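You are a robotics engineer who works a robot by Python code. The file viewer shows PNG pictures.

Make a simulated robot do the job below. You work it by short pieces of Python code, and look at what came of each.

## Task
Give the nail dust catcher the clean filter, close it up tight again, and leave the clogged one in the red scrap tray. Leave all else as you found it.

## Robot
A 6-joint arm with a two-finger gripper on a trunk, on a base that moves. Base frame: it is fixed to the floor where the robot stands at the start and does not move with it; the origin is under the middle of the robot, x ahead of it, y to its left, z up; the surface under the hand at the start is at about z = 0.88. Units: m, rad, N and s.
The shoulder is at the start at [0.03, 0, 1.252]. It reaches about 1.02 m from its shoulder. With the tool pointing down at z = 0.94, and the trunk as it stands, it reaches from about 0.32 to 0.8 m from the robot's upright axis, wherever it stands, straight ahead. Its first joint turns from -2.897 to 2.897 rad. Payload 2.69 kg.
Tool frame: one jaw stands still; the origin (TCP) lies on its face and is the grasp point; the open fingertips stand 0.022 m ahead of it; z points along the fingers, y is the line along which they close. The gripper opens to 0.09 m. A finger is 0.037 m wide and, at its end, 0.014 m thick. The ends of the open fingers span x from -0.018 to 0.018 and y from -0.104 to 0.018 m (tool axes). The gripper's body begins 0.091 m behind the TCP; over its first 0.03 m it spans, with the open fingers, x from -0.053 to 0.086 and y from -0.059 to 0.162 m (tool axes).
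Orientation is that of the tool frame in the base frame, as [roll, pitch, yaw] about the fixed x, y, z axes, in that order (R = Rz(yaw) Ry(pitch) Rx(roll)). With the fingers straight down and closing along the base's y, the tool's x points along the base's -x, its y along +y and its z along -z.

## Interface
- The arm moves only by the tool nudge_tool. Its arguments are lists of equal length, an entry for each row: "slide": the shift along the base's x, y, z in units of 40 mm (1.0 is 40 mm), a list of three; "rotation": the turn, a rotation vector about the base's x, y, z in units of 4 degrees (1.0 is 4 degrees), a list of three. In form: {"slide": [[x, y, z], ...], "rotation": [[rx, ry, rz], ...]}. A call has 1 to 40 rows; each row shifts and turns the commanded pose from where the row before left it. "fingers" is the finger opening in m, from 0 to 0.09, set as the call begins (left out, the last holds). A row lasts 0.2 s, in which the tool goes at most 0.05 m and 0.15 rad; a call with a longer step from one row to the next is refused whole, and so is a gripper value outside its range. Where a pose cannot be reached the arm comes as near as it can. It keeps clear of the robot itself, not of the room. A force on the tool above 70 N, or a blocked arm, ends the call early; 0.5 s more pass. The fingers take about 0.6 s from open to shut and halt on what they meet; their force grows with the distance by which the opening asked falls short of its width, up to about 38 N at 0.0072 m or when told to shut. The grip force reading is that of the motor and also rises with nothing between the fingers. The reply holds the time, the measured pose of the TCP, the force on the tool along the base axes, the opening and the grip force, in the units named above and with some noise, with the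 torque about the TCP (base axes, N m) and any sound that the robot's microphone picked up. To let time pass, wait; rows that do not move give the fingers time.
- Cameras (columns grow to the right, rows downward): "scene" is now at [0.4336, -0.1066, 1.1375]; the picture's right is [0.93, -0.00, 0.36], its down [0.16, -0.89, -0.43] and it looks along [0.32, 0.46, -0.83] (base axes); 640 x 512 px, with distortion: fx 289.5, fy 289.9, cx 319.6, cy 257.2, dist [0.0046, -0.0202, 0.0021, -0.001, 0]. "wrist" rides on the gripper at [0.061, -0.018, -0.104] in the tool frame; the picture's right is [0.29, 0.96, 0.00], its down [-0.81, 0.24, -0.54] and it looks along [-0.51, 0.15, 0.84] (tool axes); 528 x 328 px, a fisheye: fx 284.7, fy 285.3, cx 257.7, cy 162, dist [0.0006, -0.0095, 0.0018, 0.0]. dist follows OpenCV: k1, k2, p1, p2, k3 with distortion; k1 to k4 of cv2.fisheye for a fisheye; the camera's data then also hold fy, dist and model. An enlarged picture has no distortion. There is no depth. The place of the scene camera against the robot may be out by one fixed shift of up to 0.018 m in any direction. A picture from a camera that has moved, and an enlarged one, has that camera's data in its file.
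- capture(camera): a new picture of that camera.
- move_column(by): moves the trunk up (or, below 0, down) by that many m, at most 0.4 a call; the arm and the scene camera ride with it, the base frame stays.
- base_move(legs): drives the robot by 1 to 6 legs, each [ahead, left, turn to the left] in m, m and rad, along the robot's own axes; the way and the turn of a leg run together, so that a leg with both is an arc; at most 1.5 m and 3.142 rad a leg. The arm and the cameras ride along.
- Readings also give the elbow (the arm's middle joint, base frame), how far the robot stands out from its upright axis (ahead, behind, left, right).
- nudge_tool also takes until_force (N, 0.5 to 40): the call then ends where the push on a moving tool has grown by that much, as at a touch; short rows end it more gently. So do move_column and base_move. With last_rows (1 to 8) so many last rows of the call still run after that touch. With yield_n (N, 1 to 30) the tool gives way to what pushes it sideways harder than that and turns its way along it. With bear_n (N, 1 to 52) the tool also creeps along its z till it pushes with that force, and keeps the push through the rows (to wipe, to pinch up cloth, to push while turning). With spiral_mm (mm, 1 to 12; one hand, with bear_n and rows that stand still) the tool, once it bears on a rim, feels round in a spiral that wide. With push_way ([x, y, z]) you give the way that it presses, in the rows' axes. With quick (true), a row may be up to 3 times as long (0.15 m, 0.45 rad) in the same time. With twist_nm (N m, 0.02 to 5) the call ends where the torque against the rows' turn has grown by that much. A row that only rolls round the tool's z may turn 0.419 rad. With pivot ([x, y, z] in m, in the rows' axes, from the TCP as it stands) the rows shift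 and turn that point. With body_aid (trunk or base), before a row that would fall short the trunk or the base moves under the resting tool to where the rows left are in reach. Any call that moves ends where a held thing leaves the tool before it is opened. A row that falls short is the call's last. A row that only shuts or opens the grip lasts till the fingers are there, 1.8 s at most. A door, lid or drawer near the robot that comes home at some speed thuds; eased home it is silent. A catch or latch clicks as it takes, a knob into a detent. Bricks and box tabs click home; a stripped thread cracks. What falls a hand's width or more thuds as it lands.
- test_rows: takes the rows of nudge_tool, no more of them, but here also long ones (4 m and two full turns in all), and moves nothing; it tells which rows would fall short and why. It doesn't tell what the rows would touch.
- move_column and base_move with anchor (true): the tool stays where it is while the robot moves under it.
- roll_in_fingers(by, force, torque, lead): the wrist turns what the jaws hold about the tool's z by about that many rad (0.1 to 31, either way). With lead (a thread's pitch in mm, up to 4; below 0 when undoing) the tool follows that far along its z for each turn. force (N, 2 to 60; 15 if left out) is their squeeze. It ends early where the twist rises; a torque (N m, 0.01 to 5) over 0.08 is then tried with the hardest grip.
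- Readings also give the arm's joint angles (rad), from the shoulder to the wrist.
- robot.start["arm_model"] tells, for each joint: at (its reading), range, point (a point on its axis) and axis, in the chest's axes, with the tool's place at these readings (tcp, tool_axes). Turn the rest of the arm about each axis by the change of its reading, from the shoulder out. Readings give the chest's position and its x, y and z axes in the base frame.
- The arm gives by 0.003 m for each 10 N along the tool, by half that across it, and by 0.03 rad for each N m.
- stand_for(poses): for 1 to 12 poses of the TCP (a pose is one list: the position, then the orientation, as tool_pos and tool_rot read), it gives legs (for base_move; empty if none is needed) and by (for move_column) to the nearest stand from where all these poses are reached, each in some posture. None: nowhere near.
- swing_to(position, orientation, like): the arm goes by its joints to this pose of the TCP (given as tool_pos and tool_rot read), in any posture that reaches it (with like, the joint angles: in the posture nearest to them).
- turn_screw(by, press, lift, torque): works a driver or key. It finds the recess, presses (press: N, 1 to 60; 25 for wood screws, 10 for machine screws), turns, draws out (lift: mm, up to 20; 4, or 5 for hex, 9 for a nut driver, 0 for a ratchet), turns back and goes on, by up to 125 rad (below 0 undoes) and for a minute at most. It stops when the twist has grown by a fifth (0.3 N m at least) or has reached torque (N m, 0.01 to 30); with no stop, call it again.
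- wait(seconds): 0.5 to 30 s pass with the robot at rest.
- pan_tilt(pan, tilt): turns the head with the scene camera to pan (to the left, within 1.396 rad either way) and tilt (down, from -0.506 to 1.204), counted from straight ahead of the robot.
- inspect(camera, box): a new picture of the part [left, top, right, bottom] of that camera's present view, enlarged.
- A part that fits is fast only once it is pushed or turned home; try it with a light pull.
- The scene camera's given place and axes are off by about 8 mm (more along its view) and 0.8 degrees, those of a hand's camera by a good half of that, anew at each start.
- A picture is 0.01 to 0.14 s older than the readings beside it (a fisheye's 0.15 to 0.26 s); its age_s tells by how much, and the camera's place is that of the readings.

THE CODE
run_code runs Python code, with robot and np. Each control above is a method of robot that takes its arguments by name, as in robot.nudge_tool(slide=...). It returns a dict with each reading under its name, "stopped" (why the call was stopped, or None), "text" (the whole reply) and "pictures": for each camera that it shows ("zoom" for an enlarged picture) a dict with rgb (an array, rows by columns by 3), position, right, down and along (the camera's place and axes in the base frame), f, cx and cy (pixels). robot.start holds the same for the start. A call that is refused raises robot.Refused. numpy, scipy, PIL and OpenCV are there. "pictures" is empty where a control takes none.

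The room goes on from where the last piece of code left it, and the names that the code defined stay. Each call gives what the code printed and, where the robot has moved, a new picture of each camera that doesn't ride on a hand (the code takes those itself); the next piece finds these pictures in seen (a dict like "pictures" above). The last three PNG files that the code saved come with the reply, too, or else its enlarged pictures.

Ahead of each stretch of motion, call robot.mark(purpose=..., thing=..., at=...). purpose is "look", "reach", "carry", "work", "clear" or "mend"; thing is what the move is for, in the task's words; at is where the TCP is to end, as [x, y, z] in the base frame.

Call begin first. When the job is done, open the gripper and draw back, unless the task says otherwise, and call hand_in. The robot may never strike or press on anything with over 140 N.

Request:
begin()

```text
The code runs in /workdir/runs/start0.
t: 0.0
tool_pos: [0.4009, -0.2736, 1.0622]
tool_rot: [3.141, -0.001, 3.141]
wrist_force: [0.8, 0.8, 0.2]
ft_torque: [0.01, 0.0, -0.01]
width: 0.0898
gripper_force: 0.0
joint angles: [0.637, 0.475, 0.0, 2.093, 0.0, 0.572, -0.637]
elbow: [0.206, -0.1292, 1.5933]
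trunk travel left (down, up): [-0.321, 0.219]
robot x, y, heading: [0.0049, -0.0024, -0.002]
stands out: [0.468, 0.27, 0.27, 0.381]
chest position: [0.0032, -0.0018, 1.2513]
chest axes: [[1.0, 0.0, -0.0023], [0.0, 1.0, 0.0015], [0.0023, -0.0015, 1.0]]
head pan, tilt: [-0.367, -0.48]
at 0 s; pictures: scene
```

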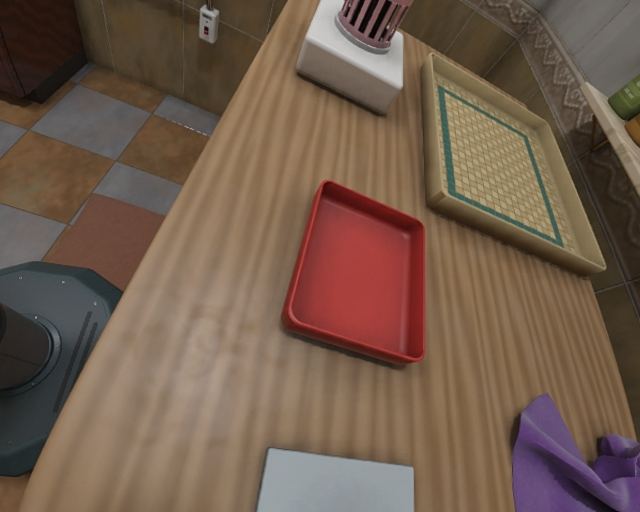

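```python
import numpy as np, cv2
from PIL import Image
s=robot.start
for k,v in s.items():
    if k!='pictures': print(k, v)
for k,v in s['pictures'].items():
    print(k,{a:b for a,b in v.items() if a!='rgb'})
r=robot.capture(camera='wrist')
print(r['text'])
p=r['pictures']['wrist']
print({a:b for a,b in p.items() if a!='rgb'})
Image.fromarray(p['rgb']).resize((1056,656)).save('w.png')
```

```text
stopped None
text t: 0.0
tool_pos: [0.4009, -0.2736, 1.0622]
tool_rot: [3.141, -0.001, 3.141]
wrist_force: [0.8, 0.8, 0.2]
ft_torque: [0.01, 0.0, -0.01]
width: 0.0898
gripper_force: 0.0
joint angles: [0.637, 0.475, 0.0, 2.093, 0.0, 0.572, -0.637]
elbow: [0.206, -0.1292, 1.5933]
trunk travel left (down, up): [-0.321, 0.219]
robot x, y, heading: [0.0049, -0.0024, -0.002]
stands out: [0.468, 0.27, 0.27, 0.381]
chest position: [0.0032, -0.0018, 1.2513]
chest axes: [[1.0, 0.0, -0.0023], [0.0, 1.0, 0.0015], [0.0023, -0.0015, 1.0]]
head pan, tilt: [-0.367, -0.48]
t 0.0
tool_pos [0.4009, -0.2736, 1.0622]
tool_rot [3.141, -0.001, 3.141]
wrist_force [0.8, 0.8, 0.2]
ft_torque [0.01, 0.0, -0.01]
width 0.0898
gripper_force 0.0
joint angles [0.637, 0.475, 0.0, 2.093, 0.0, 0.572, -0.637]
elbow [0.206, -0.1292, 1.5933]
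trunk travel left (down, up) [-0.321, 0.219]
robot x, y, heading [0.0049, -0.0024, -0.002]
stands out [0.468, 0.27, 0.27, 0.381]
chest position [0.0032, -0.0018, 1.2513]
chest axes [[1.0, 0.0, -0.0023], [0.0, 1.0, 0.0015], [0.0023, -0.0015, 1.0]]
head pan, tilt [-0.367, -0.48]
arm_model {'at': [0.63687, 0.47456, 0.0, 2.09352, 0.0007, 0.57229, -0.63774], 'range': [[-2.86234, 2.86234], [-1.46608, 2.05949], [0.0, 0.0], [0.03491, 2.56563], [-2.86234, 2.86234], [-2.00713, 2.00713], [-3.00197, 3.00197]], 'point': [[0.0275, 0.0016, -0.1724], [0.0271, 0.0018, 0.0007], [0.0715, -0.0311, 0.1091], [0.2035, -0.1288, 0.3441], [0.2827, -0.1874, 0.2651], [0.3942, -0.2698, 0.0517], [0.3945, -0.27, -0.0183]], 'axis': [[0.0023, -0.0015, -1.0], [0.5947, 0.8039, 0.0002], [0.0, 0.0, 0.0], [0.5947, 0.8039, 0.0002], [0.4382, -0.324, -0.8385], [0.5952, 0.8035, 0.0006], [0.0036, -0.0019, -1.0]], 'slides': [False, False, False, False, False, False, False], 'tcp': [0.3951, -0.2703, -0.1863], 'tool_axes': [[-1.0, -0.0001, -0.0036], [-0.0001, 1.0, -0.0019], [0.0036, -0.0019, -1.0]]}
scene {'position': array([ 0.4336, -0.1066,  1.1375]), 'right': array([ 9.341e-01, -3.000e-04,  3.571e-01]), 'down': array([ 0.1648, -0.8869, -0.4316]), 'along': array([ 0.3168,  0.462 , -0.8283]), 'f': 289.5, 'cx': 319.6, 'cy': 257.2, 'fy': 289.9, 'dist': array([ 0.0046, -0.0202,  0.0021, -0.001 ,  0.    ]), 'model': 'radial', 'age_s': 0.098}
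wrist {'position': array([ 0.3383, -0.2914,  1.1654]), 'right': array([-0.2892,  0.9573,  0.002 ]), 'down': array([0.8093, 0.2433, 0.5346]), 'along': array([ 0.5113,  0.1563, -0.8451]), 'f': 284.7, 'cx': 257.7, 'cy': 162.0, 'fy': 285.3, 'dist': array([ 0.0006, -0.0095,  0.0018,  0.    ]), 'model': 'fisheye', 'age_s': 0.213}
taken
{'position': array([ 0.3383, -0.2914,  1.1654]), 'right': array([-0.2892,  0.9573,  0.002 ]), 'down': array([0.8093, 0.2433, 0.5346]), 'along': array([ 0.5113,  0.1563, -0.8451]), 'f': 284.7, 'cx': 257.7, 'cy': 162.0, 'fy': 285.3, 'dist': array([ 0.0006, -0.0095,  0.0018,  0.    ]), 'model': 'fisheye', 'age_s': 0.213}
at 0 s; pictures: w.png
```

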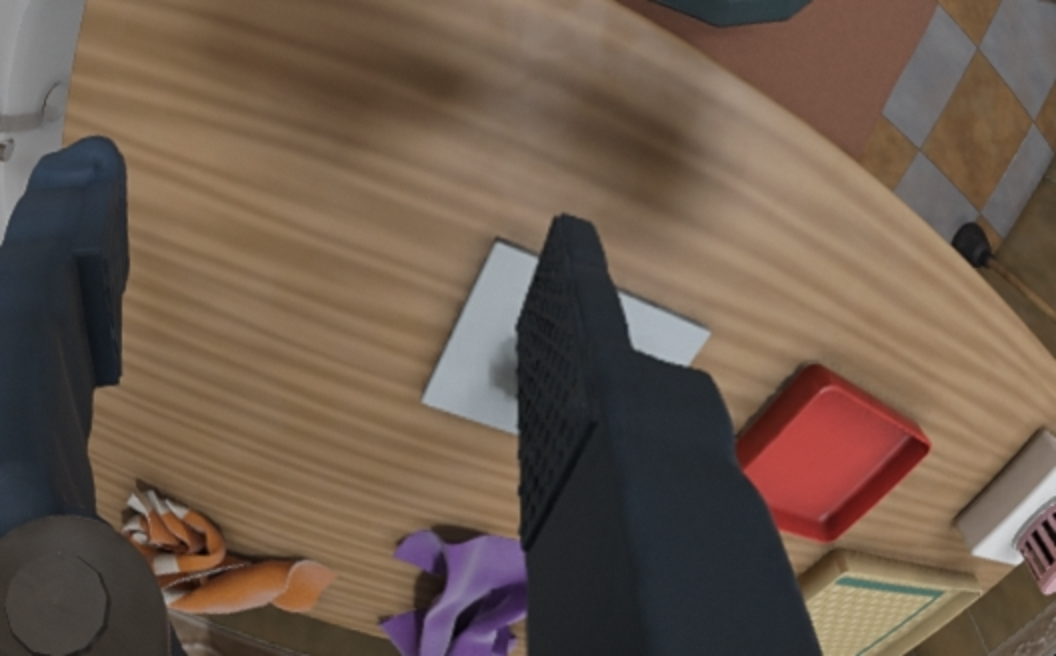

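```python
def ray(p,u,v):
    m=p.get('model')
    fx=p['f'];fy=p.get('fy',fx)
    K=np.array([[fx,0,p['cx']],[0,fy,p['cy']],[0,0,1.]])
    pt=np.array([[[u,v]]],float)
    if m=='fisheye':
        x,y=cv2.fisheye.undistortPoints(pt,K,np.array(p['dist'],float))[0,0]
    elif m=='radial':
        x,y=cv2.undistortPoints(pt,K,np.array(p['dist'],float))[0,0]
    else:
        x=(u-p['cx'])/fx;y=(v-p['cy'])/fy
    d=x*np.array(p['right'])+y*np.array(p['down'])+np.array(p['along'])
    return np.array(p['position']),d/np.linalg.norm(d)
def onz(p,u,v,z):
    o,d=ray(p,u,v); return o+d*(z-o[2])/d[2]
def proj(p,P):
    P=np.atleast_2d(np.array(P,float))-np.array(p['position'])
    c=np.stack([P@np.array(p['right']),P@np.array(p['down']),P@np.array(p['along'])],1)
    m=p.get('model');fx=p['f'];fy=p.get('fy',fx)
    K=np.array([[fx,0,p['cx']],[0,fy,p['cy']],[0,0,1.]])
    if m=='fisheye':
        return cv2.fisheye.projectPoints(c[None],np.zeros(3),np.zeros(3),K,np.array(p['dist'],float))[0][0]
    d=np.array(p['dist'],float) if m=='radial' else np.zeros(5)
    return cv2.projectPoints(c,np.zeros(3),np.zeros(3),K,d)[0][:,0]
def tri(*obs):
    A=np.zeros((3,3));b=np.zeros(3);rs=[]
    for p,u,v in obs:
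        o,d=ray(p,u,v);M=np.eye(3)-np.outer(d,d);A+=M;b+=M@o;rs.append((o,M))
    X=np.linalg.solve(A,b)
    return X,[float(np.linalg.norm(M@(X-o))) for o,M in rs]
def save(p,name,k=2):
    im=Image.fromarray(p['rgb']); im.resize((int(im.width*k),int(im.height*k)),Image.LANCZOS).save(name)
def info(p): return {a:b for a,b in p.items() if a!='rgb'}
np.set_printoptions(precision=4,suppress=True)
S0=s['pictures']['scene'];W0=p
r=robot.inspect(camera='scene',box=[270,0,430,128]); z=r['pictures']['zoom']; print(info(z), z['rgb'].shape); save(z,'z.png',1)
for n,(u,v) in dict(t1=(325,181),t2=(425,225),t3=(423,362),t4=(283,322),g1=(268,448),g2=(413,466),d1=(297,73),d2=(385,115)).items():
    print(n,onz(S0,u,v,0.88))
print(tri((S0,268,448),(W0,711/2,331/2)))
print(tri((S0,297,73),(W0,1043/2,428/2)))
print(tri((S0,385,115),(W0,954/2,522/2)))
```

```text
{'position': array([ 0.4336, -0.1066,  1.1375]), 'right': array([ 0.9341, -0.0003,  0.3571]), 'down': array([ 0.1648, -0.8869, -0.4316]), 'along': array([ 0.3168,  0.462 , -0.8283]), 'f': 1113.3, 'cx': 199.3, 'cy': 1009.3, 'age_s': 0.098} (512, 640, 3)
t1 [0.5394 0.1463 0.88  ]
t2 [0.6867 0.1156 0.88  ]
t3 [ 0.647  -0.0639  0.88  ]
t4 [ 0.4962 -0.0364  0.88  ]
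g1 [ 0.4904 -0.133   0.88  ]
g2 [ 0.6193 -0.1512  0.88  ]
d1 [0.4951 0.3498 0.88  ]
d2 [0.6491 0.3262 0.88  ]
(array([ 0.4814, -0.1292,  0.8923]), [0.00658123891809982, 0.006581238918099746])
(array([0.5079, 0.4722, 0.8146]), [0.004815094346431772, 0.0048150943464319905])
(array([0.6572, 0.3657, 0.8562]), [0.01070022424318553, 0.01070022424318566])
at 0 s; pictures: z.png
```

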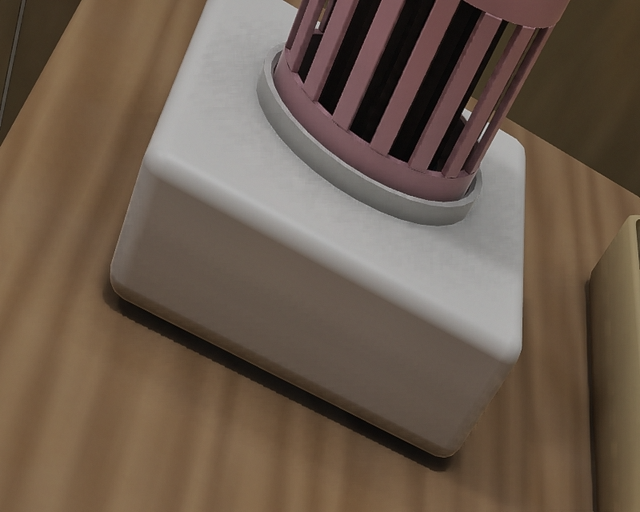

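```python
robot.mark(purpose='look',thing='nail dust catcher',at=[0.4009,-0.2736,1.0622])
r=robot.pan_tilt(pan=0.1,tilt=-0.48)
print(r['text'])
for k,v in r['pictures'].items(): print(k,info(v))
```

```text
t: 1.3
tool_pos: [0.401, -0.2736, 1.0618]
tool_rot: [3.141, -0.001, 3.141]
wrist_force: [0.2, 0.5, -0.2]
ft_torque: [-0.03, -0.01, -0.01]
width: 0.0898
gripper_force: 0.1
joint angles: [0.637, 0.476, 0.0, 2.093, 0.002, 0.574, -0.639]
elbow: [0.2079, -0.1275, 1.594]
trunk travel left (down, up): [-0.321, 0.219]
robot x, y, heading: [0.0049, -0.0024, -0.002]
stands out: [0.464, 0.27, 0.27, 0.381]
chest position: [0.0032, -0.0018, 1.2513]
chest axes: [[1.0, 0.0, -0.0023], [0.0, 1.0, 0.0014], [0.0023, -0.0014, 1.0]]
head pan, tilt: [0.099, -0.48]
at 1 s; pictures: scene
```

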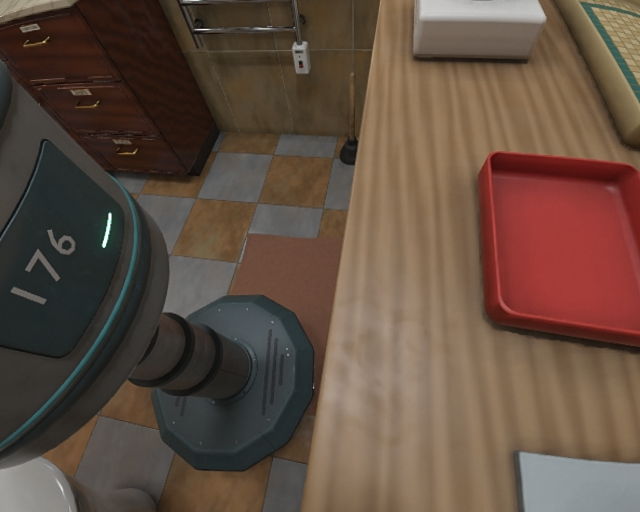

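```python
from scipy.spatial.transform import Rotation as Ro
S1=seen['scene'];print(info(S1))
def Rc(p): return np.stack([p['right'],p['down'],p['along']],1)
dR=Ro.from_matrix(Rc(S1)@Rc(S0).T).as_rotvec();print(dR,np.linalg.norm(dR),dR/np.linalg.norm(dR))
print(Rc(S0).T@dR/np.linalg.norm(dR))
```

```text
{'position': array([ 0.3909, -0.1067,  1.1317]), 'right': array([ 0.9948,  0.0004, -0.1021]), 'down': array([-0.0469, -0.8864, -0.4605]), 'along': array([-0.0907,  0.4629, -0.8818]), 'f': 289.5, 'cx': 319.6, 'cy': 257.2, 'fy': 289.9, 'dist': array([ 0.0046, -0.0202,  0.0021, -0.001 ,  0.    ]), 'model': 'radial', 'age_s': 0.081}
[0.0009 0.4674 0.0008] 0.4674480712066031 [0.0019 1.     0.0017]
[ 0.0021 -0.8873  0.4612]
at 1 s; pictures: none, as the robot has not moved
```

```python
robot.mark(purpose='look',thing='clean filter',at=[0.4009,-0.2736,1.0622])
r=robot.pan_tilt(pan=-0.5,tilt=0.15)
print(r['text'])
S2=robot.capture(camera='scene')['pictures']['scene'];print(info(S2))
```

```text
t: 2.7
tool_pos: [0.401, -0.2736, 1.0618]
tool_rot: [3.141, -0.001, 3.141]
wrist_force: [0.2, 0.3, -0.1]
ft_torque: [0.0, 0.02, 0.03]
width: 0.0898
gripper_force: 0.1
joint angles: [0.637, 0.476, 0.0, 2.093, 0.002, 0.574, -0.639]
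elbow: [0.2079, -0.1275, 1.594]
trunk travel left (down, up): [-0.321, 0.219]
robot x, y, heading: [0.0049, -0.0024, -0.002]
stands out: [0.479, 0.27, 0.27, 0.381]
chest position: [0.0032, -0.0018, 1.2513]
chest axes: [[1.0, 0.0, -0.0023], [0.0, 1.0, 0.0014], [0.0023, -0.0014, 1.0]]
head pan, tilt: [-0.497, 0.148]
{'position': array([ 0.4579, -0.1762,  1.1182]), 'right': array([ 0.8801, -0.0009,  0.4749]), 'down': array([-0.0698, -0.9894,  0.1275]), 'along': array([ 0.4697, -0.1454, -0.8708]), 'f': 289.5, 'cx': 319.6, 'cy': 257.2, 'fy': 289.9, 'dist': array([ 0.0046, -0.0202,  0.0021, -0.001 ,  0.    ]), 'model': 'radial', 'age_s': 0.107}
at 3 s; pictures: scene
```

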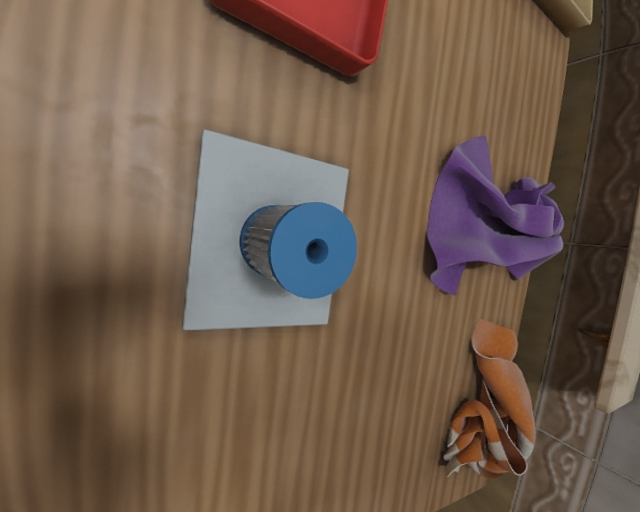

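```python
Z2=robot.inspect(camera='scene',box=[220,185,380,313])['pictures']['zoom'];save(Z2,'z.png',1.5);print(info(Z2))
print(tri((S0,268,448),(S1,518,451),(S2,204,130)))
print(tri((S0,413,466),(S2,349,169)))
for uv in [(204,130),(349,169),(327,324),(184,329)]: print(onz(S2,*uv,0.882))
```

```text
{'position': array([ 0.4579, -0.1762,  1.1182]), 'right': array([ 0.8801, -0.0009,  0.4749]), 'down': array([-0.0698, -0.9894,  0.1275]), 'along': array([ 0.4697, -0.1454, -0.8708]), 'f': 1157.8, 'cx': 398.1, 'cy': 289.2, 'age_s': 0.107}
(array([ 0.4811, -0.1278,  0.9308]), [0.0018929146388402486, 0.0003692548203683, 0.001741883641598641])
(array([ 0.5834, -0.1424,  0.9309]), [0.000632483405602858, 0.0006324834056028749])
[ 0.4893 -0.1147  0.882 ]
[ 0.6171 -0.1334  0.882 ]
[ 0.5935 -0.2824  0.882 ]
[ 0.4671 -0.2628  0.882 ]
at 3 s; pictures: z.png
```

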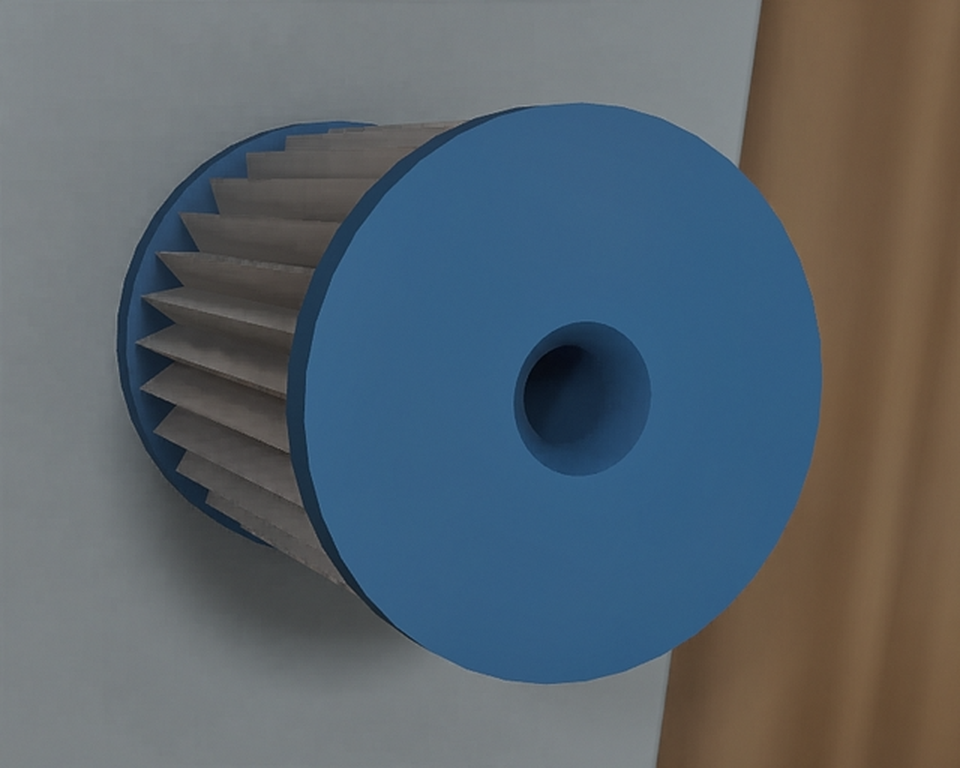

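```python
cur=np.array([0.401,-0.2736,1.0618])
def test(pts):
    P=np.vstack([cur,pts]);d=np.diff(P,axis=0)/0.04
    r=robot.test_rows(slide=d.tolist(),rotation=[[0,0,0]]*len(d));print(r['text'])
test([[0.54,-0.17,1.06],[0.54,-0.17,0.94]])
test([[0.56,-0.2,1.1],[0.58,0.04,1.15],[0.57,0.42,1.25],[0.57,0.42,1.05]])
test([[0.57,0.42,1.25]])
print(robot.stand_for(poses=[[0.54,-0.17,0.94,3.141,0,3.141],[0.57,0.42,1.25,3.141,0,3.141],[0.57,0.42,1.0,3.141,0,3.141],[0.59,0.04,0.94,3.141,0,3.141]])['text'])
for uv in [(301,511),(340,260),(379,0)]: print(onz(S1,*uv,0.88))
for uv in [(220,133),(345,137)]: print(onz(S1,*uv,0.0))
```

```text
every row is in reach
every row is in reach
every row is in reach
legs: [[0.075, 0.075, 0.0]]
by: 0.0
[ 0.3525 -0.1687  0.88  ]
[0.385  0.0213 0.88  ]
[0.4734 0.5455 0.88  ]
[-0.3296  1.365   0.    ]
[0.4175 1.2388 0.    ]
at 3 s; pictures: scene
```

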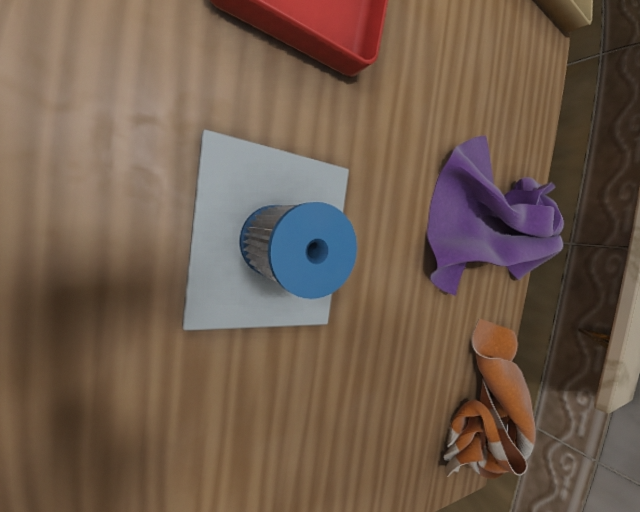

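```python
test([cur+np.array([0,0.02*i,0]) for i in range(1,20)])
test([cur+np.array([0,0.02*i,0.005*i]) for i in range(1,20)])
test([cur+np.array([0.15,0.02*i,0.0]) for i in range(0,20)])
test([cur+np.array([0.10,0.02*i,0.0]) for i in range(0,20)])
test([cur+np.array([0.14,0.02*i,-0.12]) for i in range(0,20)])
# head pivot
A=[];b=[]
for P in (S0,S1,S2):
    A.append(np.hstack([np.eye(3),Rc(P)]));b.append(P['position'])
print(np.linalg.lstsq(np.vstack(A),np.hstack(b),rcond=None))
```

```text
every row is in reach
every row is in reach
every row is in reach
every row is in reach
every row is in reach
(array([ 0.3998, -0.1844,  1.2245,  0.0006, -0.0258,  0.1187]), array([0.]), np.int32(6), array([2.4418, 2.4111, 2.4033, 0.4736, 0.432 , 0.1942]))
at 3 s; pictures: scene
```

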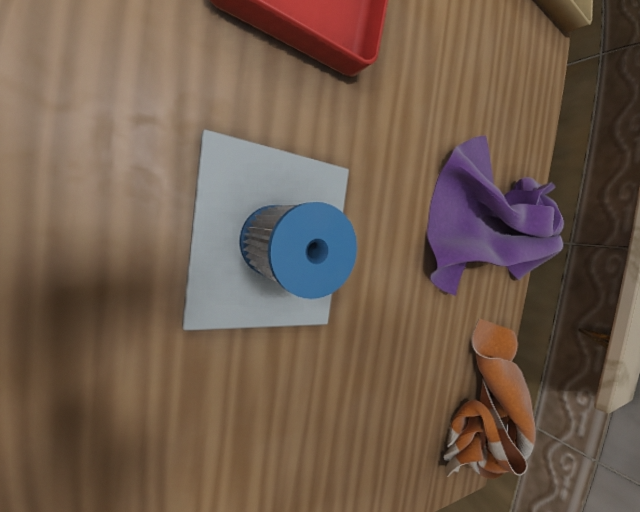

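```python
from scipy.interpolate import CubicSpline
from scipy.spatial.transform import Slerp
def Rdown(yaw=0.0): # yaw 0: tool x=-x, y=+y
    return Ro.from_euler('z',yaw)*Ro.from_matrix(np.diag([-1.,1,-1]))
class St: pass
st=St(); st.p=np.array([0.401,-0.2736,1.062]); st.R=Ro.from_euler('xyz',[3.141,-0.001,3.141]); st.last=None
def short(r):
    print('t',r['t'],'pos',r['tool_pos'],'rot',r['tool_rot'],'F',r['wrist_force'],'T',r['ft_torque'],'w',r['width'],'g',r['gripper_force'],'stop',r['stopped'])
    for l in r['text'].split('\n'):
        if l.split(':')[0] not in ('t','tool_pos','tool_rot','wrist_force','ft_torque','width','gripper_force','elbow','trunk travel left (down, up)','robot x, y, heading','stands out','chest position','chest axes','head pan, tilt'): print('   ',l)
def sync(r):
    st.p=np.array(r['tool_pos']); st.R=Ro.from_euler('xyz',r['tool_rot']); st.last=r
def rounded(pts,rad):
    pts=[np.array(p,float) for p in pts]; out=[pts[0]]
    for i in range(1,len(pts)-1):
        a,b,c=pts[i-1],pts[i],pts[i+1]
        la=np.linalg.norm(a-b);lc=np.linalg.norm(c-b)
        rr=rad[i-1] if np.ndim(rad) else rad
        ra=min(rr,la*(1 if i==1 else .5));rc=min(rr,lc*(1 if i==len(pts)-2 else .5))
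        p0=b+(a-b)/la*ra;p2=b+(c-b)/lc*rc
        for t in np.linspace(0,1,12): out.append((1-t)**2*p0+2*t*(1-t)*b+t*t*p2)
    out.append(pts[-1]); return np.array(out)
def plan(pts,R=None,v=0.035,w=0.11,rad=0.04,rspan=(0,1),nmin=2):
    P=rounded([st.p]+list(pts),rad)
    s=np.r_[0,np.cumsum(np.linalg.norm(np.diff(P,axis=0),axis=1))];L=s[-1]
    R=R if R is not None else st.R
    rv=(R*st.R.inv()).as_rotvec() if isinstance(R,Ro) else np.array(R,float)
    n=nmin
    while True:
        k=np.arange(n); wt=np.minimum(1,np.minimum(k+0.7,n-k-0.3)/2.5); u=np.r_[0,np.cumsum(wt)]/wt.sum()
        Q=np.stack([np.interp(u*L,s,P[:,j]) for j in range(3)],1)
        f=np.clip((u-rspan[0])/(rspan[1]-rspan[0]),0,1)
        d=np.diff(Q,axis=0);dr=np.diff(f)[:,None]*rv
        if np.linalg.norm(d,axis=1).max()<=v and np.linalg.norm(dr,axis=1).max()<=w: break
        n+=1
    return d,dr,Ro.from_rotvec(rv)*st.R
def go(pts,R=None,v=0.035,w=0.11,rad=0.04,rspan=(0,1),dry=False,hold=0,nmin=2,**kw):
    pts=np.atleast_2d(np.array(pts,float))
    d,dr,Rn=plan(pts,R,v,w,rad,rspan,nmin)
    sl=(d/0.04).tolist()+[[0,0,0]]*hold; ro=(dr/np.radians(4)).tolist()+[[0,0,0]]*hold
    assert len(sl)<=40,len(sl)
    if dry:
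        print(len(sl),robot.test_rows(slide=sl,rotation=ro)['text']);return
    r=robot.nudge_tool(slide=sl,rotation=ro,**kw)
    st.p=pts[-1].copy();st.R=Rn;st.last=r
    if r['stopped']: sync(r)
    short(r);return r
def cap(c): return robot.capture(camera=c)['pictures'][c]
def zoom(c,box): return robot.inspect(camera=c,box=[int(b) for b in box])['pictures']['zoom']
robot.mark(purpose='reach',thing='nail dust catcher',at=[0.51,0.08,1.19])
robot.pan_tilt(pan=-0.2,tilt=-0.48)
r=go([[0.51,0.08,1.19]],Rdown(0))
print(r['pictures'].keys())
S3=cap('scene');W3=cap('wrist');print(info(S3));print(info(W3));save(W3,'w.png')
```

```text
t 8.1 pos [0.5086, 0.0807, 1.1896] rot [-3.141, -0.001, 3.141] F [-0.6, -0.5, 0.2] T [0.03, 0.01, 0.02] w 0.0898 g 0.1 stop None
    joint angles: [-0.166, 0.307, 0.0, 1.918, 0.002, 0.915, 0.166]
    joints allow a turn about the tool's z of: [2.793, -3.142]
dict_keys([])
{'position': array([0.5268, 0.2473, 1.2611]), 'right': array([ 0.9801, -0.0001,  0.1983]), 'down': array([ 0.0916, -0.8866, -0.4534]), 'along': array([ 0.1758,  0.4625, -0.869 ]), 'f': 289.5, 'cx': 319.6, 'cy': 257.2, 'fy': 289.9, 'dist': array([ 0.0046, -0.0202,  0.0021, -0.001 ,  0.    ]), 'model': 'radial', 'age_s': 0.094}
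{'position': array([0.4459, 0.0623, 1.2929]), 'right': array([-0.2879,  0.9577, -0.0007]), 'down': array([0.8089, 0.2436, 0.5351]), 'along': array([ 0.5126,  0.1536, -0.8448]), 'f': 284.7, 'cx': 257.7, 'cy': 162.0, 'fy': 285.3, 'dist': array([ 0.0006, -0.0095,  0.0018,  0.    ]), 'model': 'fisheye', 'age_s': 0.242}
at 8 s; pictures: scene, w.png
```

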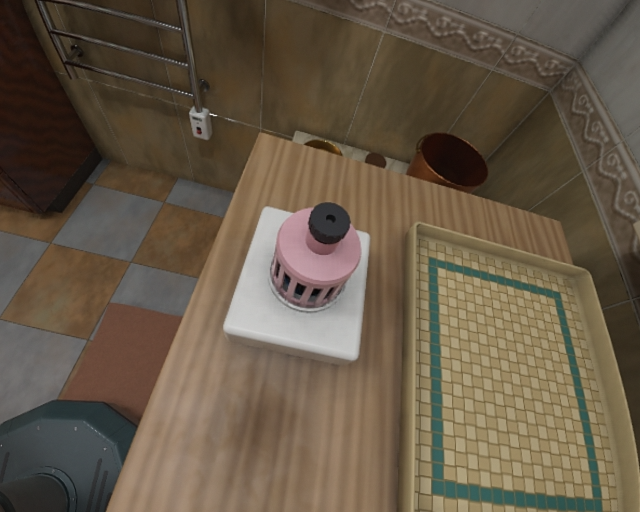

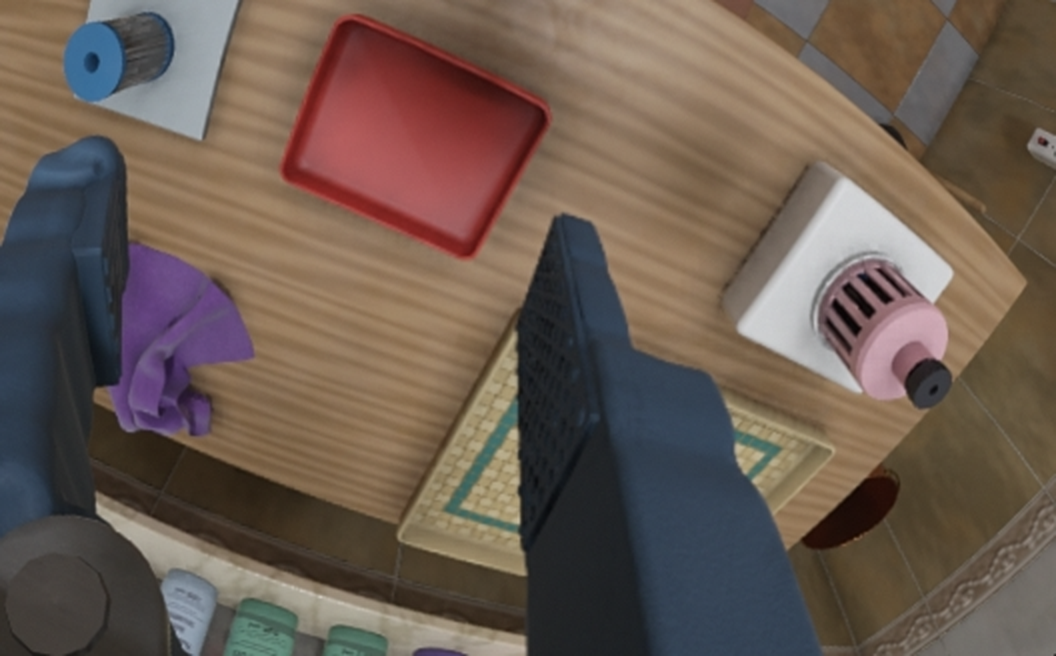

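```python
Z3=zoom('scene',[235,190,395,318]);save(Z3,'z.png',1.5)
ZW3=zoom('wrist',[355,115,515,215]);save(ZW3,'zw.png',2)
ZW3f=zoom('wrist',[15,0,115,62]);save(ZW3f,'zf.png',2)
print(info(Z3));print(info(ZW3));print(info(ZW3f));print(ZW3['rgb'].shape)
```

```text
{'position': array([0.5268, 0.2473, 1.2611]), 'right': array([ 0.9801, -0.0001,  0.1983]), 'down': array([ 0.0916, -0.8866, -0.4534]), 'along': array([ 0.1758,  0.4625, -0.869 ]), 'f': 1157.8, 'cx': 338.1, 'cy': 269.3, 'age_s': 0.094}
{'position': array([0.4459, 0.0623, 1.2929]), 'right': array([-0.2879,  0.9577, -0.0007]), 'down': array([0.8089, 0.2436, 0.5351]), 'along': array([ 0.5126,  0.1536, -0.8448]), 'f': 555.0, 'cx': -197.6, 'cy': 255.2, 'age_s': 0.242}
{'position': array([0.4459, 0.0623, 1.2929]), 'right': array([-0.2879,  0.9577, -0.0007]), 'down': array([0.8089, 0.2436, 0.5351]), 'along': array([ 0.5126,  0.1536, -0.8448]), 'f': 645.5, 'cx': 899.3, 'cy': 693.3, 'age_s': 0.242}
(528, 528, 3)
at 8 s; pictures: z.png, zw.png, zf.png
```

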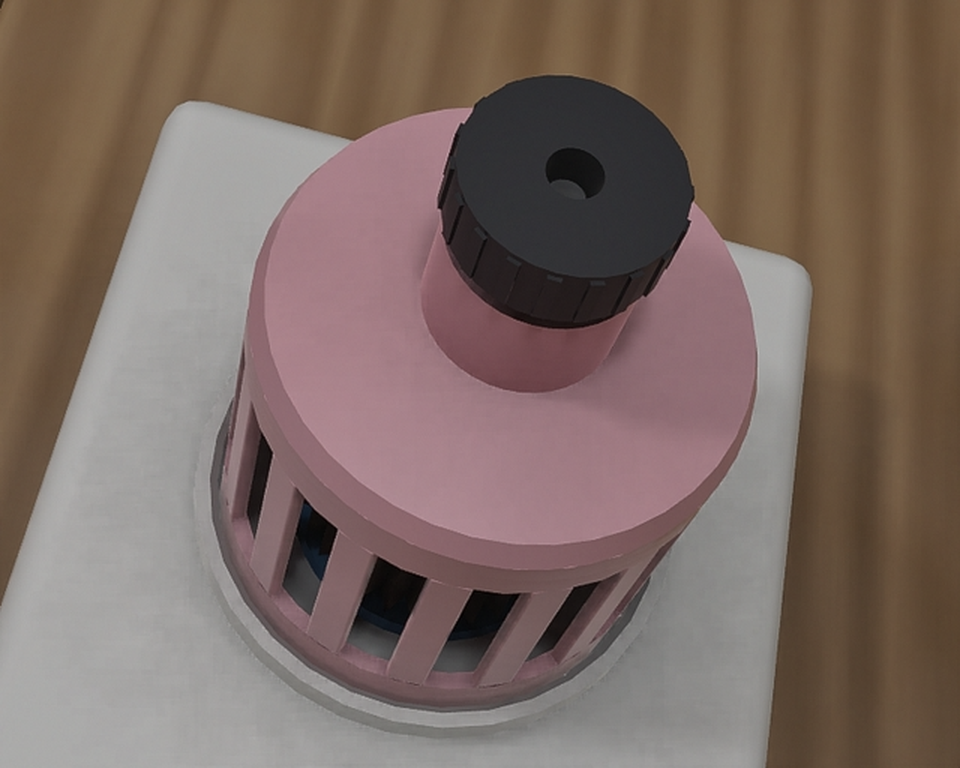

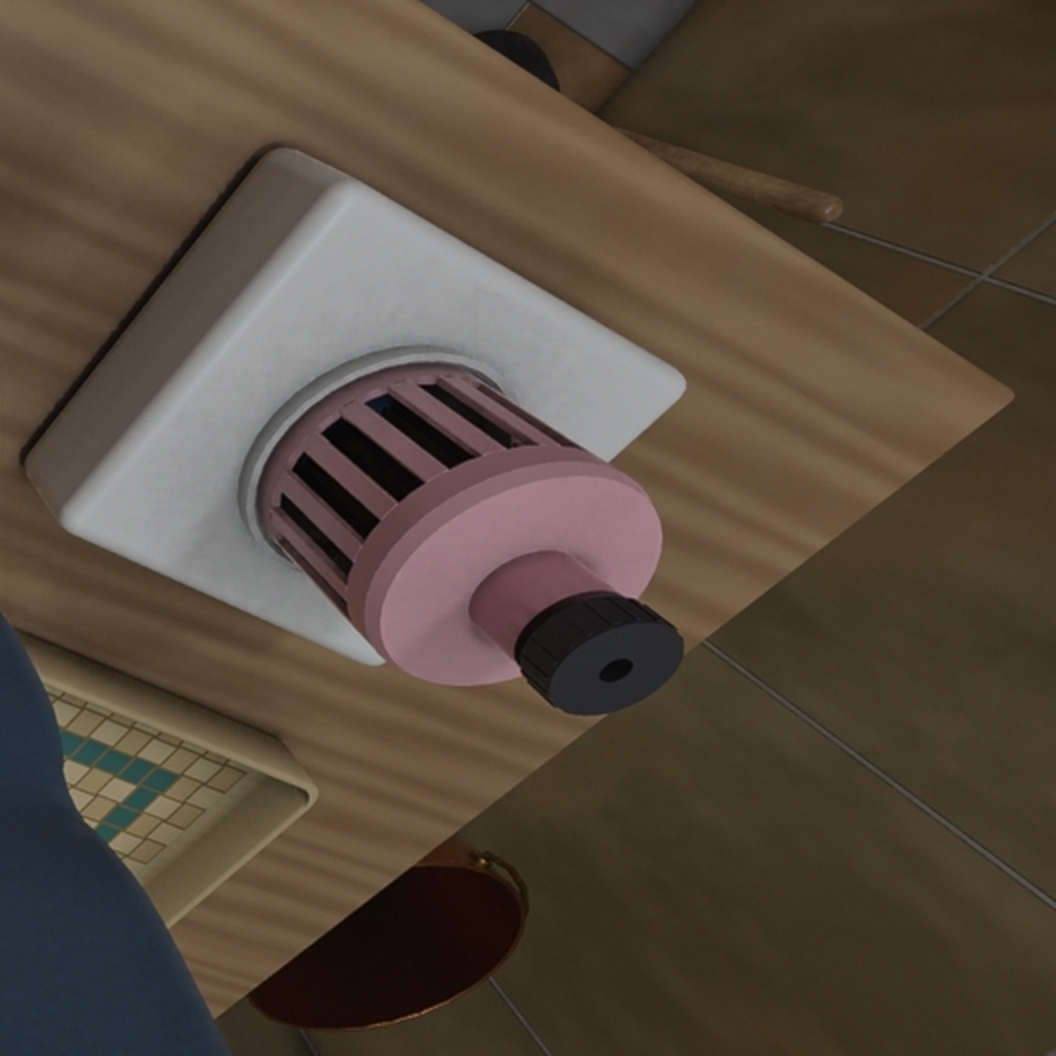

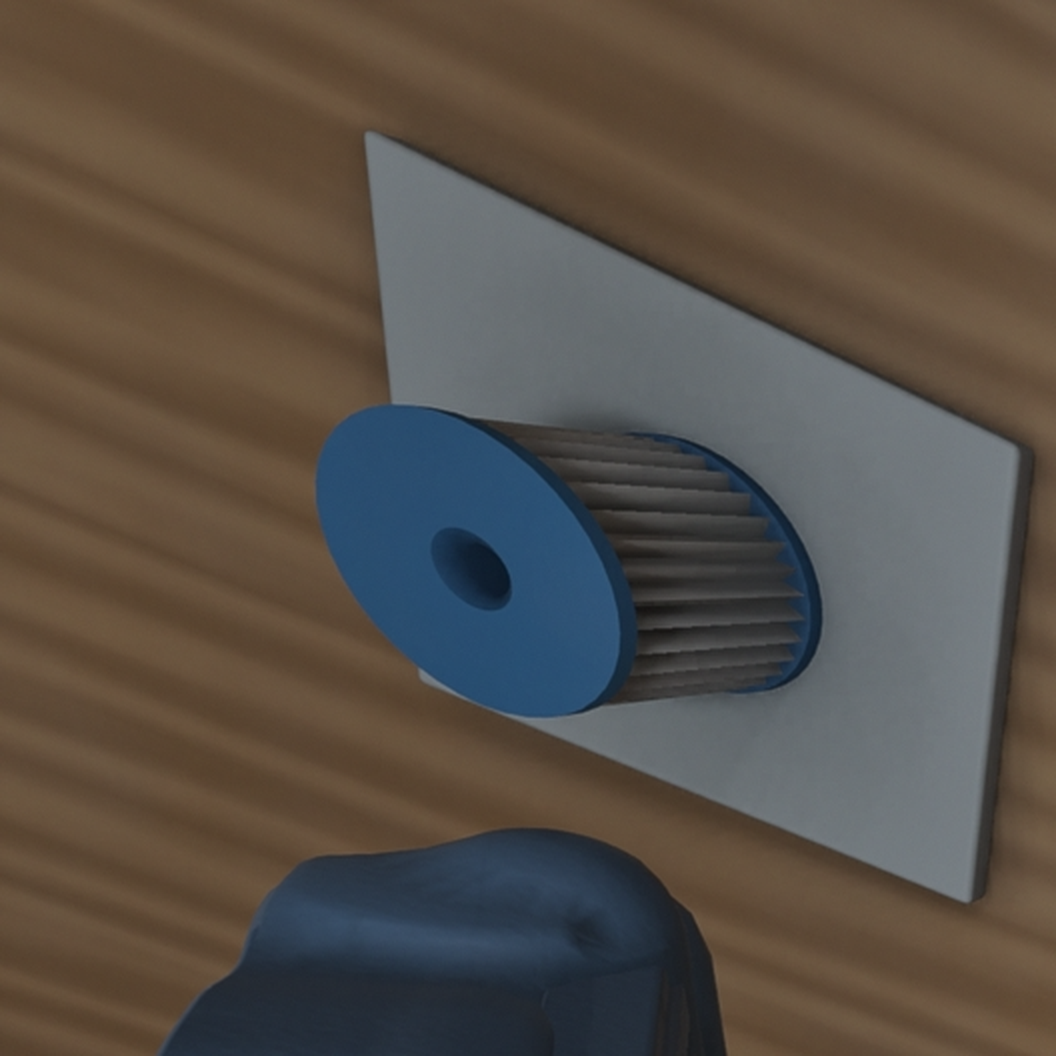

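```python
def k(p,u,v,s): return (p,(u+.5)/s-.5,(v+.5)/s-.5)
print('nut',tri(k(Z3,576,173,1.5),k(ZW3,616,670,2)))
print('filter',tri(k(Z2,582,398,1.5),k(ZW3f,471,568,2)))
print('mat corner wrist-wrist',tri(k(W0,711,331,2),k(ZW3f,1021,448,2)))
print('mat corner2 wrist-wrist',tri(k(W0,497,240,2),k(ZW3f,365,131,2)))
print('mat corner3 wrist-wrist',tri(k(W0,421,402,2),k(ZW3f,420,680,2)))
print('table corner',tri((S3,260,132),k(ZW3,1016,395,2)))
print('tray c',tri(k(W0,931,444,2),k(W3,470,260,2)), tri(k(W0,814,363,2),k(W3,345,15,2)), tri(k(W0,931,444,2),k(W3,552,112,2)), tri(k(W0,830,542,2),k(W3,280,178,2)))
print('basket',tri((S0,431,52),(S3,415,222)))
```

```text
nut (array([0.5755, 0.4121, 1.0375]), [0.008259526149559231, 0.008259526149559382])
filter (array([ 0.5244, -0.1939,  0.9875]), [0.0023637139880214007, 0.002363713988021473])
mat corner wrist-wrist (array([ 0.4753, -0.1304,  0.8951]), [0.0022490704116939785, 0.002249070411693993])
mat corner2 wrist-wrist (array([ 0.4565, -0.267 ,  0.8989]), [0.002866303634357903, 0.002866303634357974])
mat corner3 wrist-wrist (array([ 0.5741, -0.2829,  0.8985]), [0.0028553336469267494, 0.00285533364692665])
table corner (array([0.482 , 0.8031, 0.7945]), [0.002346510439781922, 0.00234651043978185])
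tray c (array([0.5512, 0.0851, 0.9456]), [0.058643162154346506, 0.058643162154346826]) (array([ 0.478 , -0.0475,  0.8955]), [0.003924066312539495, 0.0039240663125395215]) (array([0.5081, 0.1074, 0.9093]), [0.0023090671910294494, 0.002309067191029433]) (array([ 0.5543, -0.0336,  0.9952]), [0.01600496234111993, 0.01600496234111978])
basket (array([0.7455, 0.5024, 0.9263]), [0.000322676811184418, 0.0003226768111845565])
at 8 s; pictures: none, as the robot has not moved
```

```python
robot.mark(purpose='reach',thing='nut of the nail dust catcher',at=[0.57,0.30,1.17])
robot.pan_tilt(pan=0.0,tilt=0.2)
r=go([[0.57,0.30,1.17]],Rdown(0.45))
S4=cap('scene');W4=cap('wrist');print(info(S4));print(info(W4));save(W4,'w.png');T4=r
```

```text
t 12.4 pos [0.5676, 0.3005, 1.1718] rot [-3.141, -0.005, -2.696] F [0.0, 0.6, 0.4] T [0.0, -0.02, 0.02] w 0.0898 g 0.1 stop None
    joint angles: [-0.511, 0.616, 0.0, 1.464, -0.002, 1.063, 0.066]
    joints allow a turn about the tool's z of: [2.967, -2.967]
{'position': array([0.5283, 0.3832, 1.2129]), 'right': array([ 0.9019,  0.4318, -0.0069]), 'down': array([ 0.4244, -0.8832,  0.1998]), 'along': array([ 0.0802, -0.1832, -0.9798]), 'f': 289.5, 'cx': 319.6, 'cy': 257.2, 'fy': 289.9, 'dist': array([ 0.0046, -0.0202,  0.0021, -0.001 ,  0.    ]), 'model': 'radial', 'age_s': 0.096}
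{'position': array([0.521 , 0.2594, 1.276 ]), 'right': array([-0.6735,  0.7392,  0.0006]), 'down': array([0.6268, 0.5708, 0.5304]), 'along': array([ 0.3917,  0.3575, -0.8478]), 'f': 284.7, 'cx': 257.7, 'cy': 162.0, 'fy': 285.3, 'dist': array([ 0.0006, -0.0095,  0.0018,  0.    ]), 'model': 'fisheye', 'age_s': 0.211}
at 12 s; pictures: scene, w.png
```

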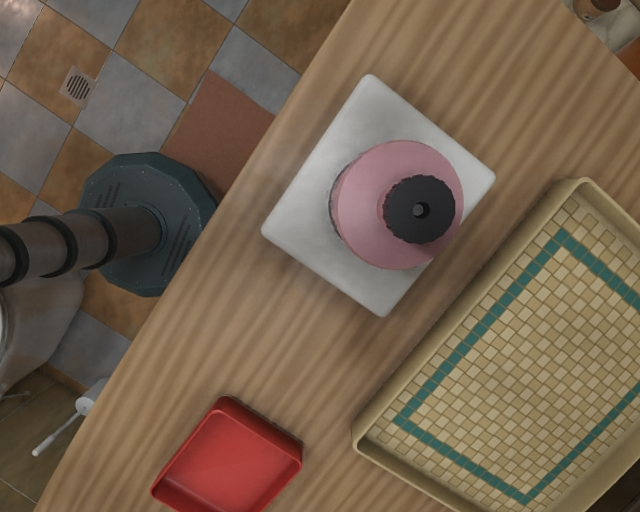

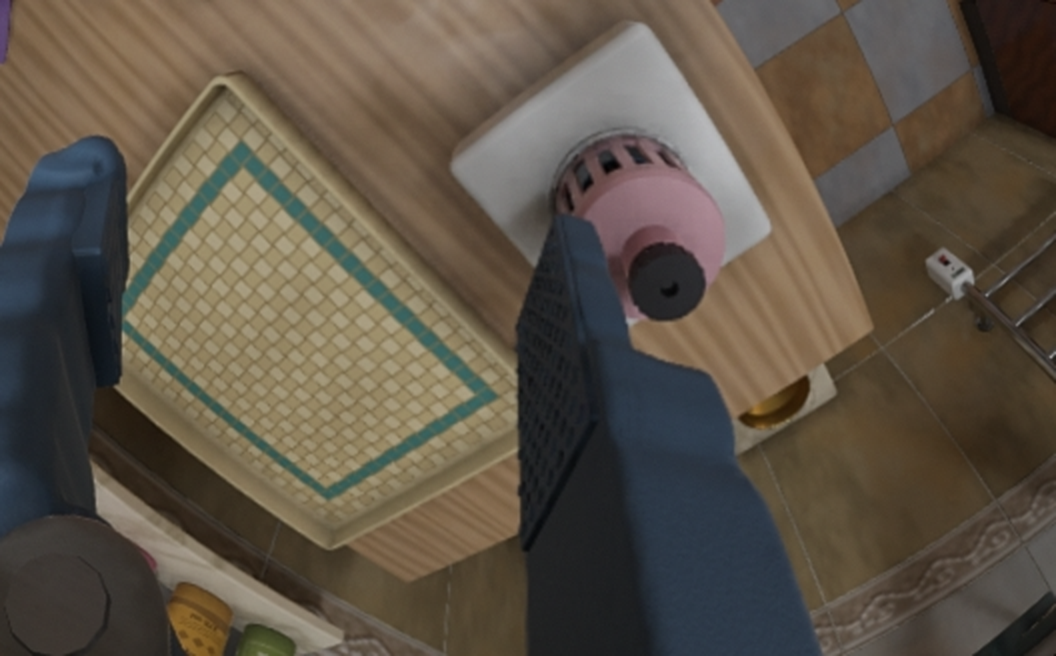

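```python
Z4=zoom('scene',[315,135,485,271]);save(Z4,'z.png',1.5)
ZW4=zoom('wrist',[265,55,375,165]);save(ZW4,'zw.png',2)
print('nut ww',tri(k(ZW3,616,670,2),k(W4,669,290,2)))
print('nut ss',tri(k(Z3,576,173,1.5),(S4,421,209)))
print('table corner',tri(k(W4,874,327,2),k(ZW3,1016,395,2)))
# sharp tiles for later matching
def tiles(c):
    W,H=(640,512) if c=='scene' else (528,328)
    out=[]
    nx,ny=(3,3) if c=='scene' else (3,2)
    for j in range(ny):
        for i in range(nx):
            out.append(zoom(c,[W*i//nx,H*j//ny,W*(i+1)//nx,H*(j+1)//ny]))
    return out
TS4=tiles('scene');TW4=tiles('wrist')
print([(t['f'],t['rgb'].shape) for t in TS4+TW4])
```

```text
nut ww (array([0.562 , 0.3936, 1.0524]), [0.001541593127450487, 0.0015415931274505063])
nut ss (array([0.5809, 0.4019, 1.0479]), [0.00027751579437379866, 0.00027751579437394015])
table corner (array([0.4751, 0.6883, 0.8732]), [0.0002652250181436399, 0.00026522501814368166])
[(700.0, (512, 640, 3)), (846.2, (512, 640, 3)), (667.1, (512, 640, 3)), (829.3, (512, 640, 3)), (867.7, (512, 640, 3)), (815.5, (512, 640, 3)), (741.2, (512, 640, 3)), (856.3, (512, 640, 3)), (715.5, (512, 640, 3)), (411.1, (528, 528, 3)), (730.2, (528, 528, 3)), (371.7, (528, 528, 3)), (405.1, (528, 528, 3)), (725.2, (528, 528, 3)), (247.1, (528, 528, 3))]
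at 12 s; pictures: z.png, zw.png
```

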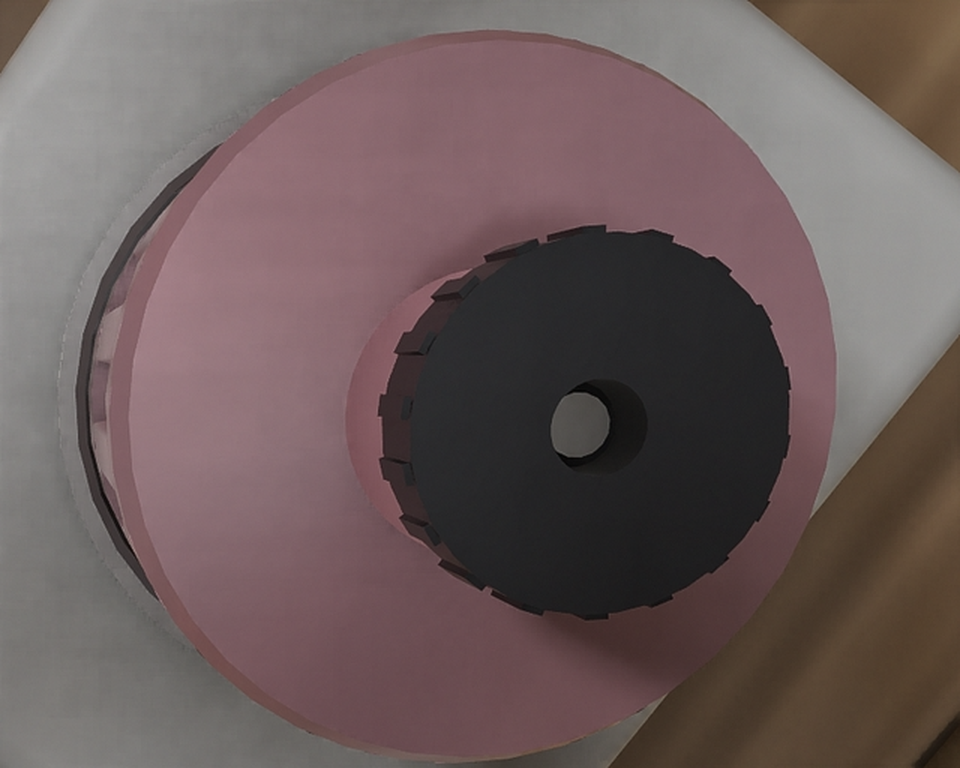

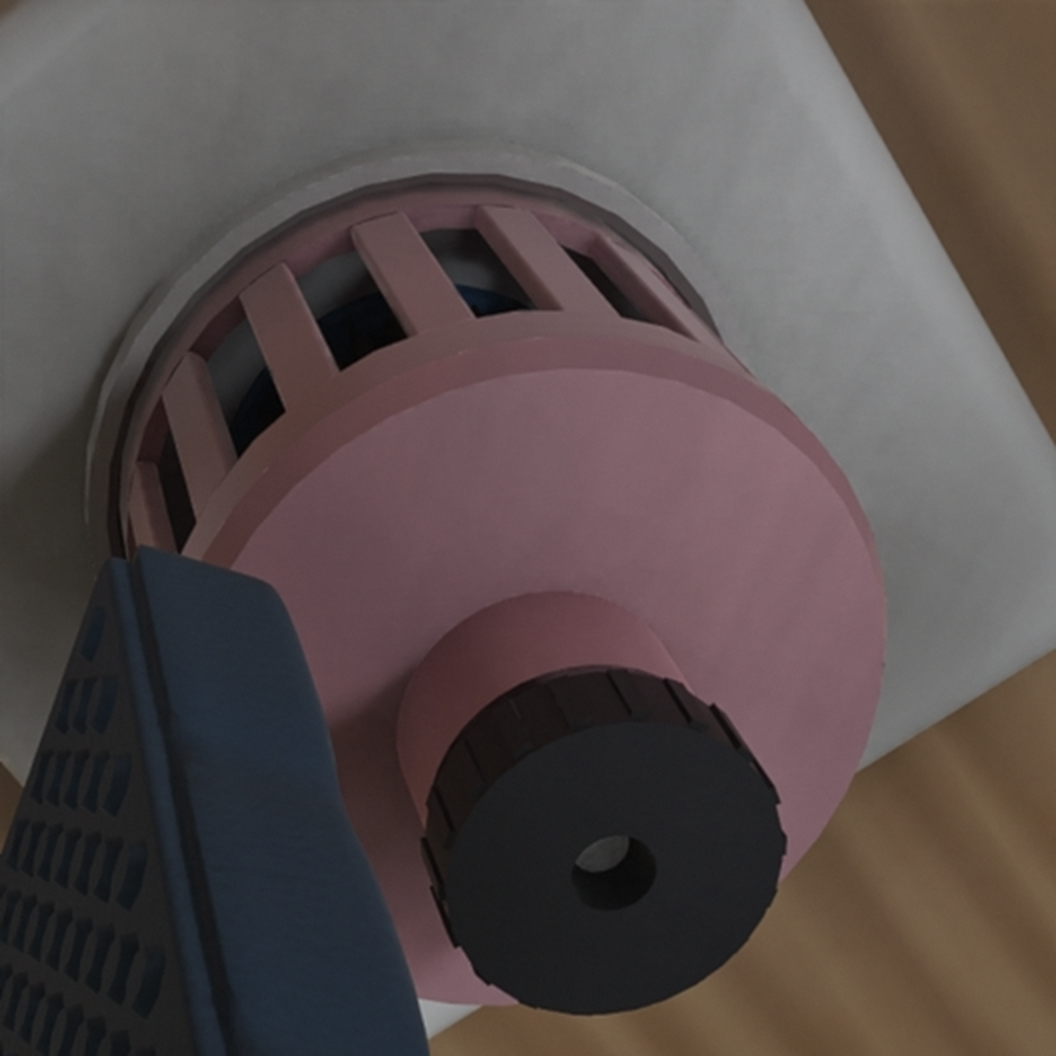

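```python
sync(T4)
robot.mark(purpose='reach',thing='nut of the nail dust catcher',at=[0.538,0.396,1.115])
r=go([[0.538,0.396,1.115]],Rdown(np.pi/2),fingers=0.062,hold=1)
S5=cap('scene');W5=cap('wrist');print(info(S5));print(info(W5));save(W5,'w.png');T5=r
TS5=tiles('scene');TW5=tiles('wrist')
```

```text
t 15.3 pos [0.5376, 0.3968, 1.114] rot [3.136, 0.007, -1.568] F [0.2, 0.3, -0.1] T [-0.01, -0.02, 0.0] w 0.0621 g 0.0 stop None
    joint angles: [-0.66, 0.74, 0.0, 1.405, 0.01, 0.993, -0.92]
    joints allow a turn about the tool's z of: [3.84, -2.094]
{'position': array([0.4465, 0.3955, 1.1565]), 'right': array([-0.0031,  1.    ,  0.0059]), 'down': array([0.981 , 0.0019, 0.1938]), 'along': array([ 0.1938,  0.0064, -0.981 ]), 'f': 289.5, 'cx': 319.6, 'cy': 257.2, 'fy': 289.9, 'dist': array([ 0.0046, -0.0202,  0.0021, -0.001 ,  0.    ]), 'model': 'radial', 'age_s': 0.109}
{'position': array([0.5561, 0.3348, 1.2172]), 'right': array([-0.9564, -0.292 ,  0.0026]), 'down': array([-0.2438,  0.8032,  0.5437]), 'along': array([-0.161 ,  0.5193, -0.8393]), 'f': 284.7, 'cx': 257.7, 'cy': 162.0, 'fy': 285.3, 'dist': array([ 0.0006, -0.0095,  0.0018,  0.    ]), 'model': 'fisheye', 'age_s': 0.224}
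at 15 s; pictures: scene, w.png
```

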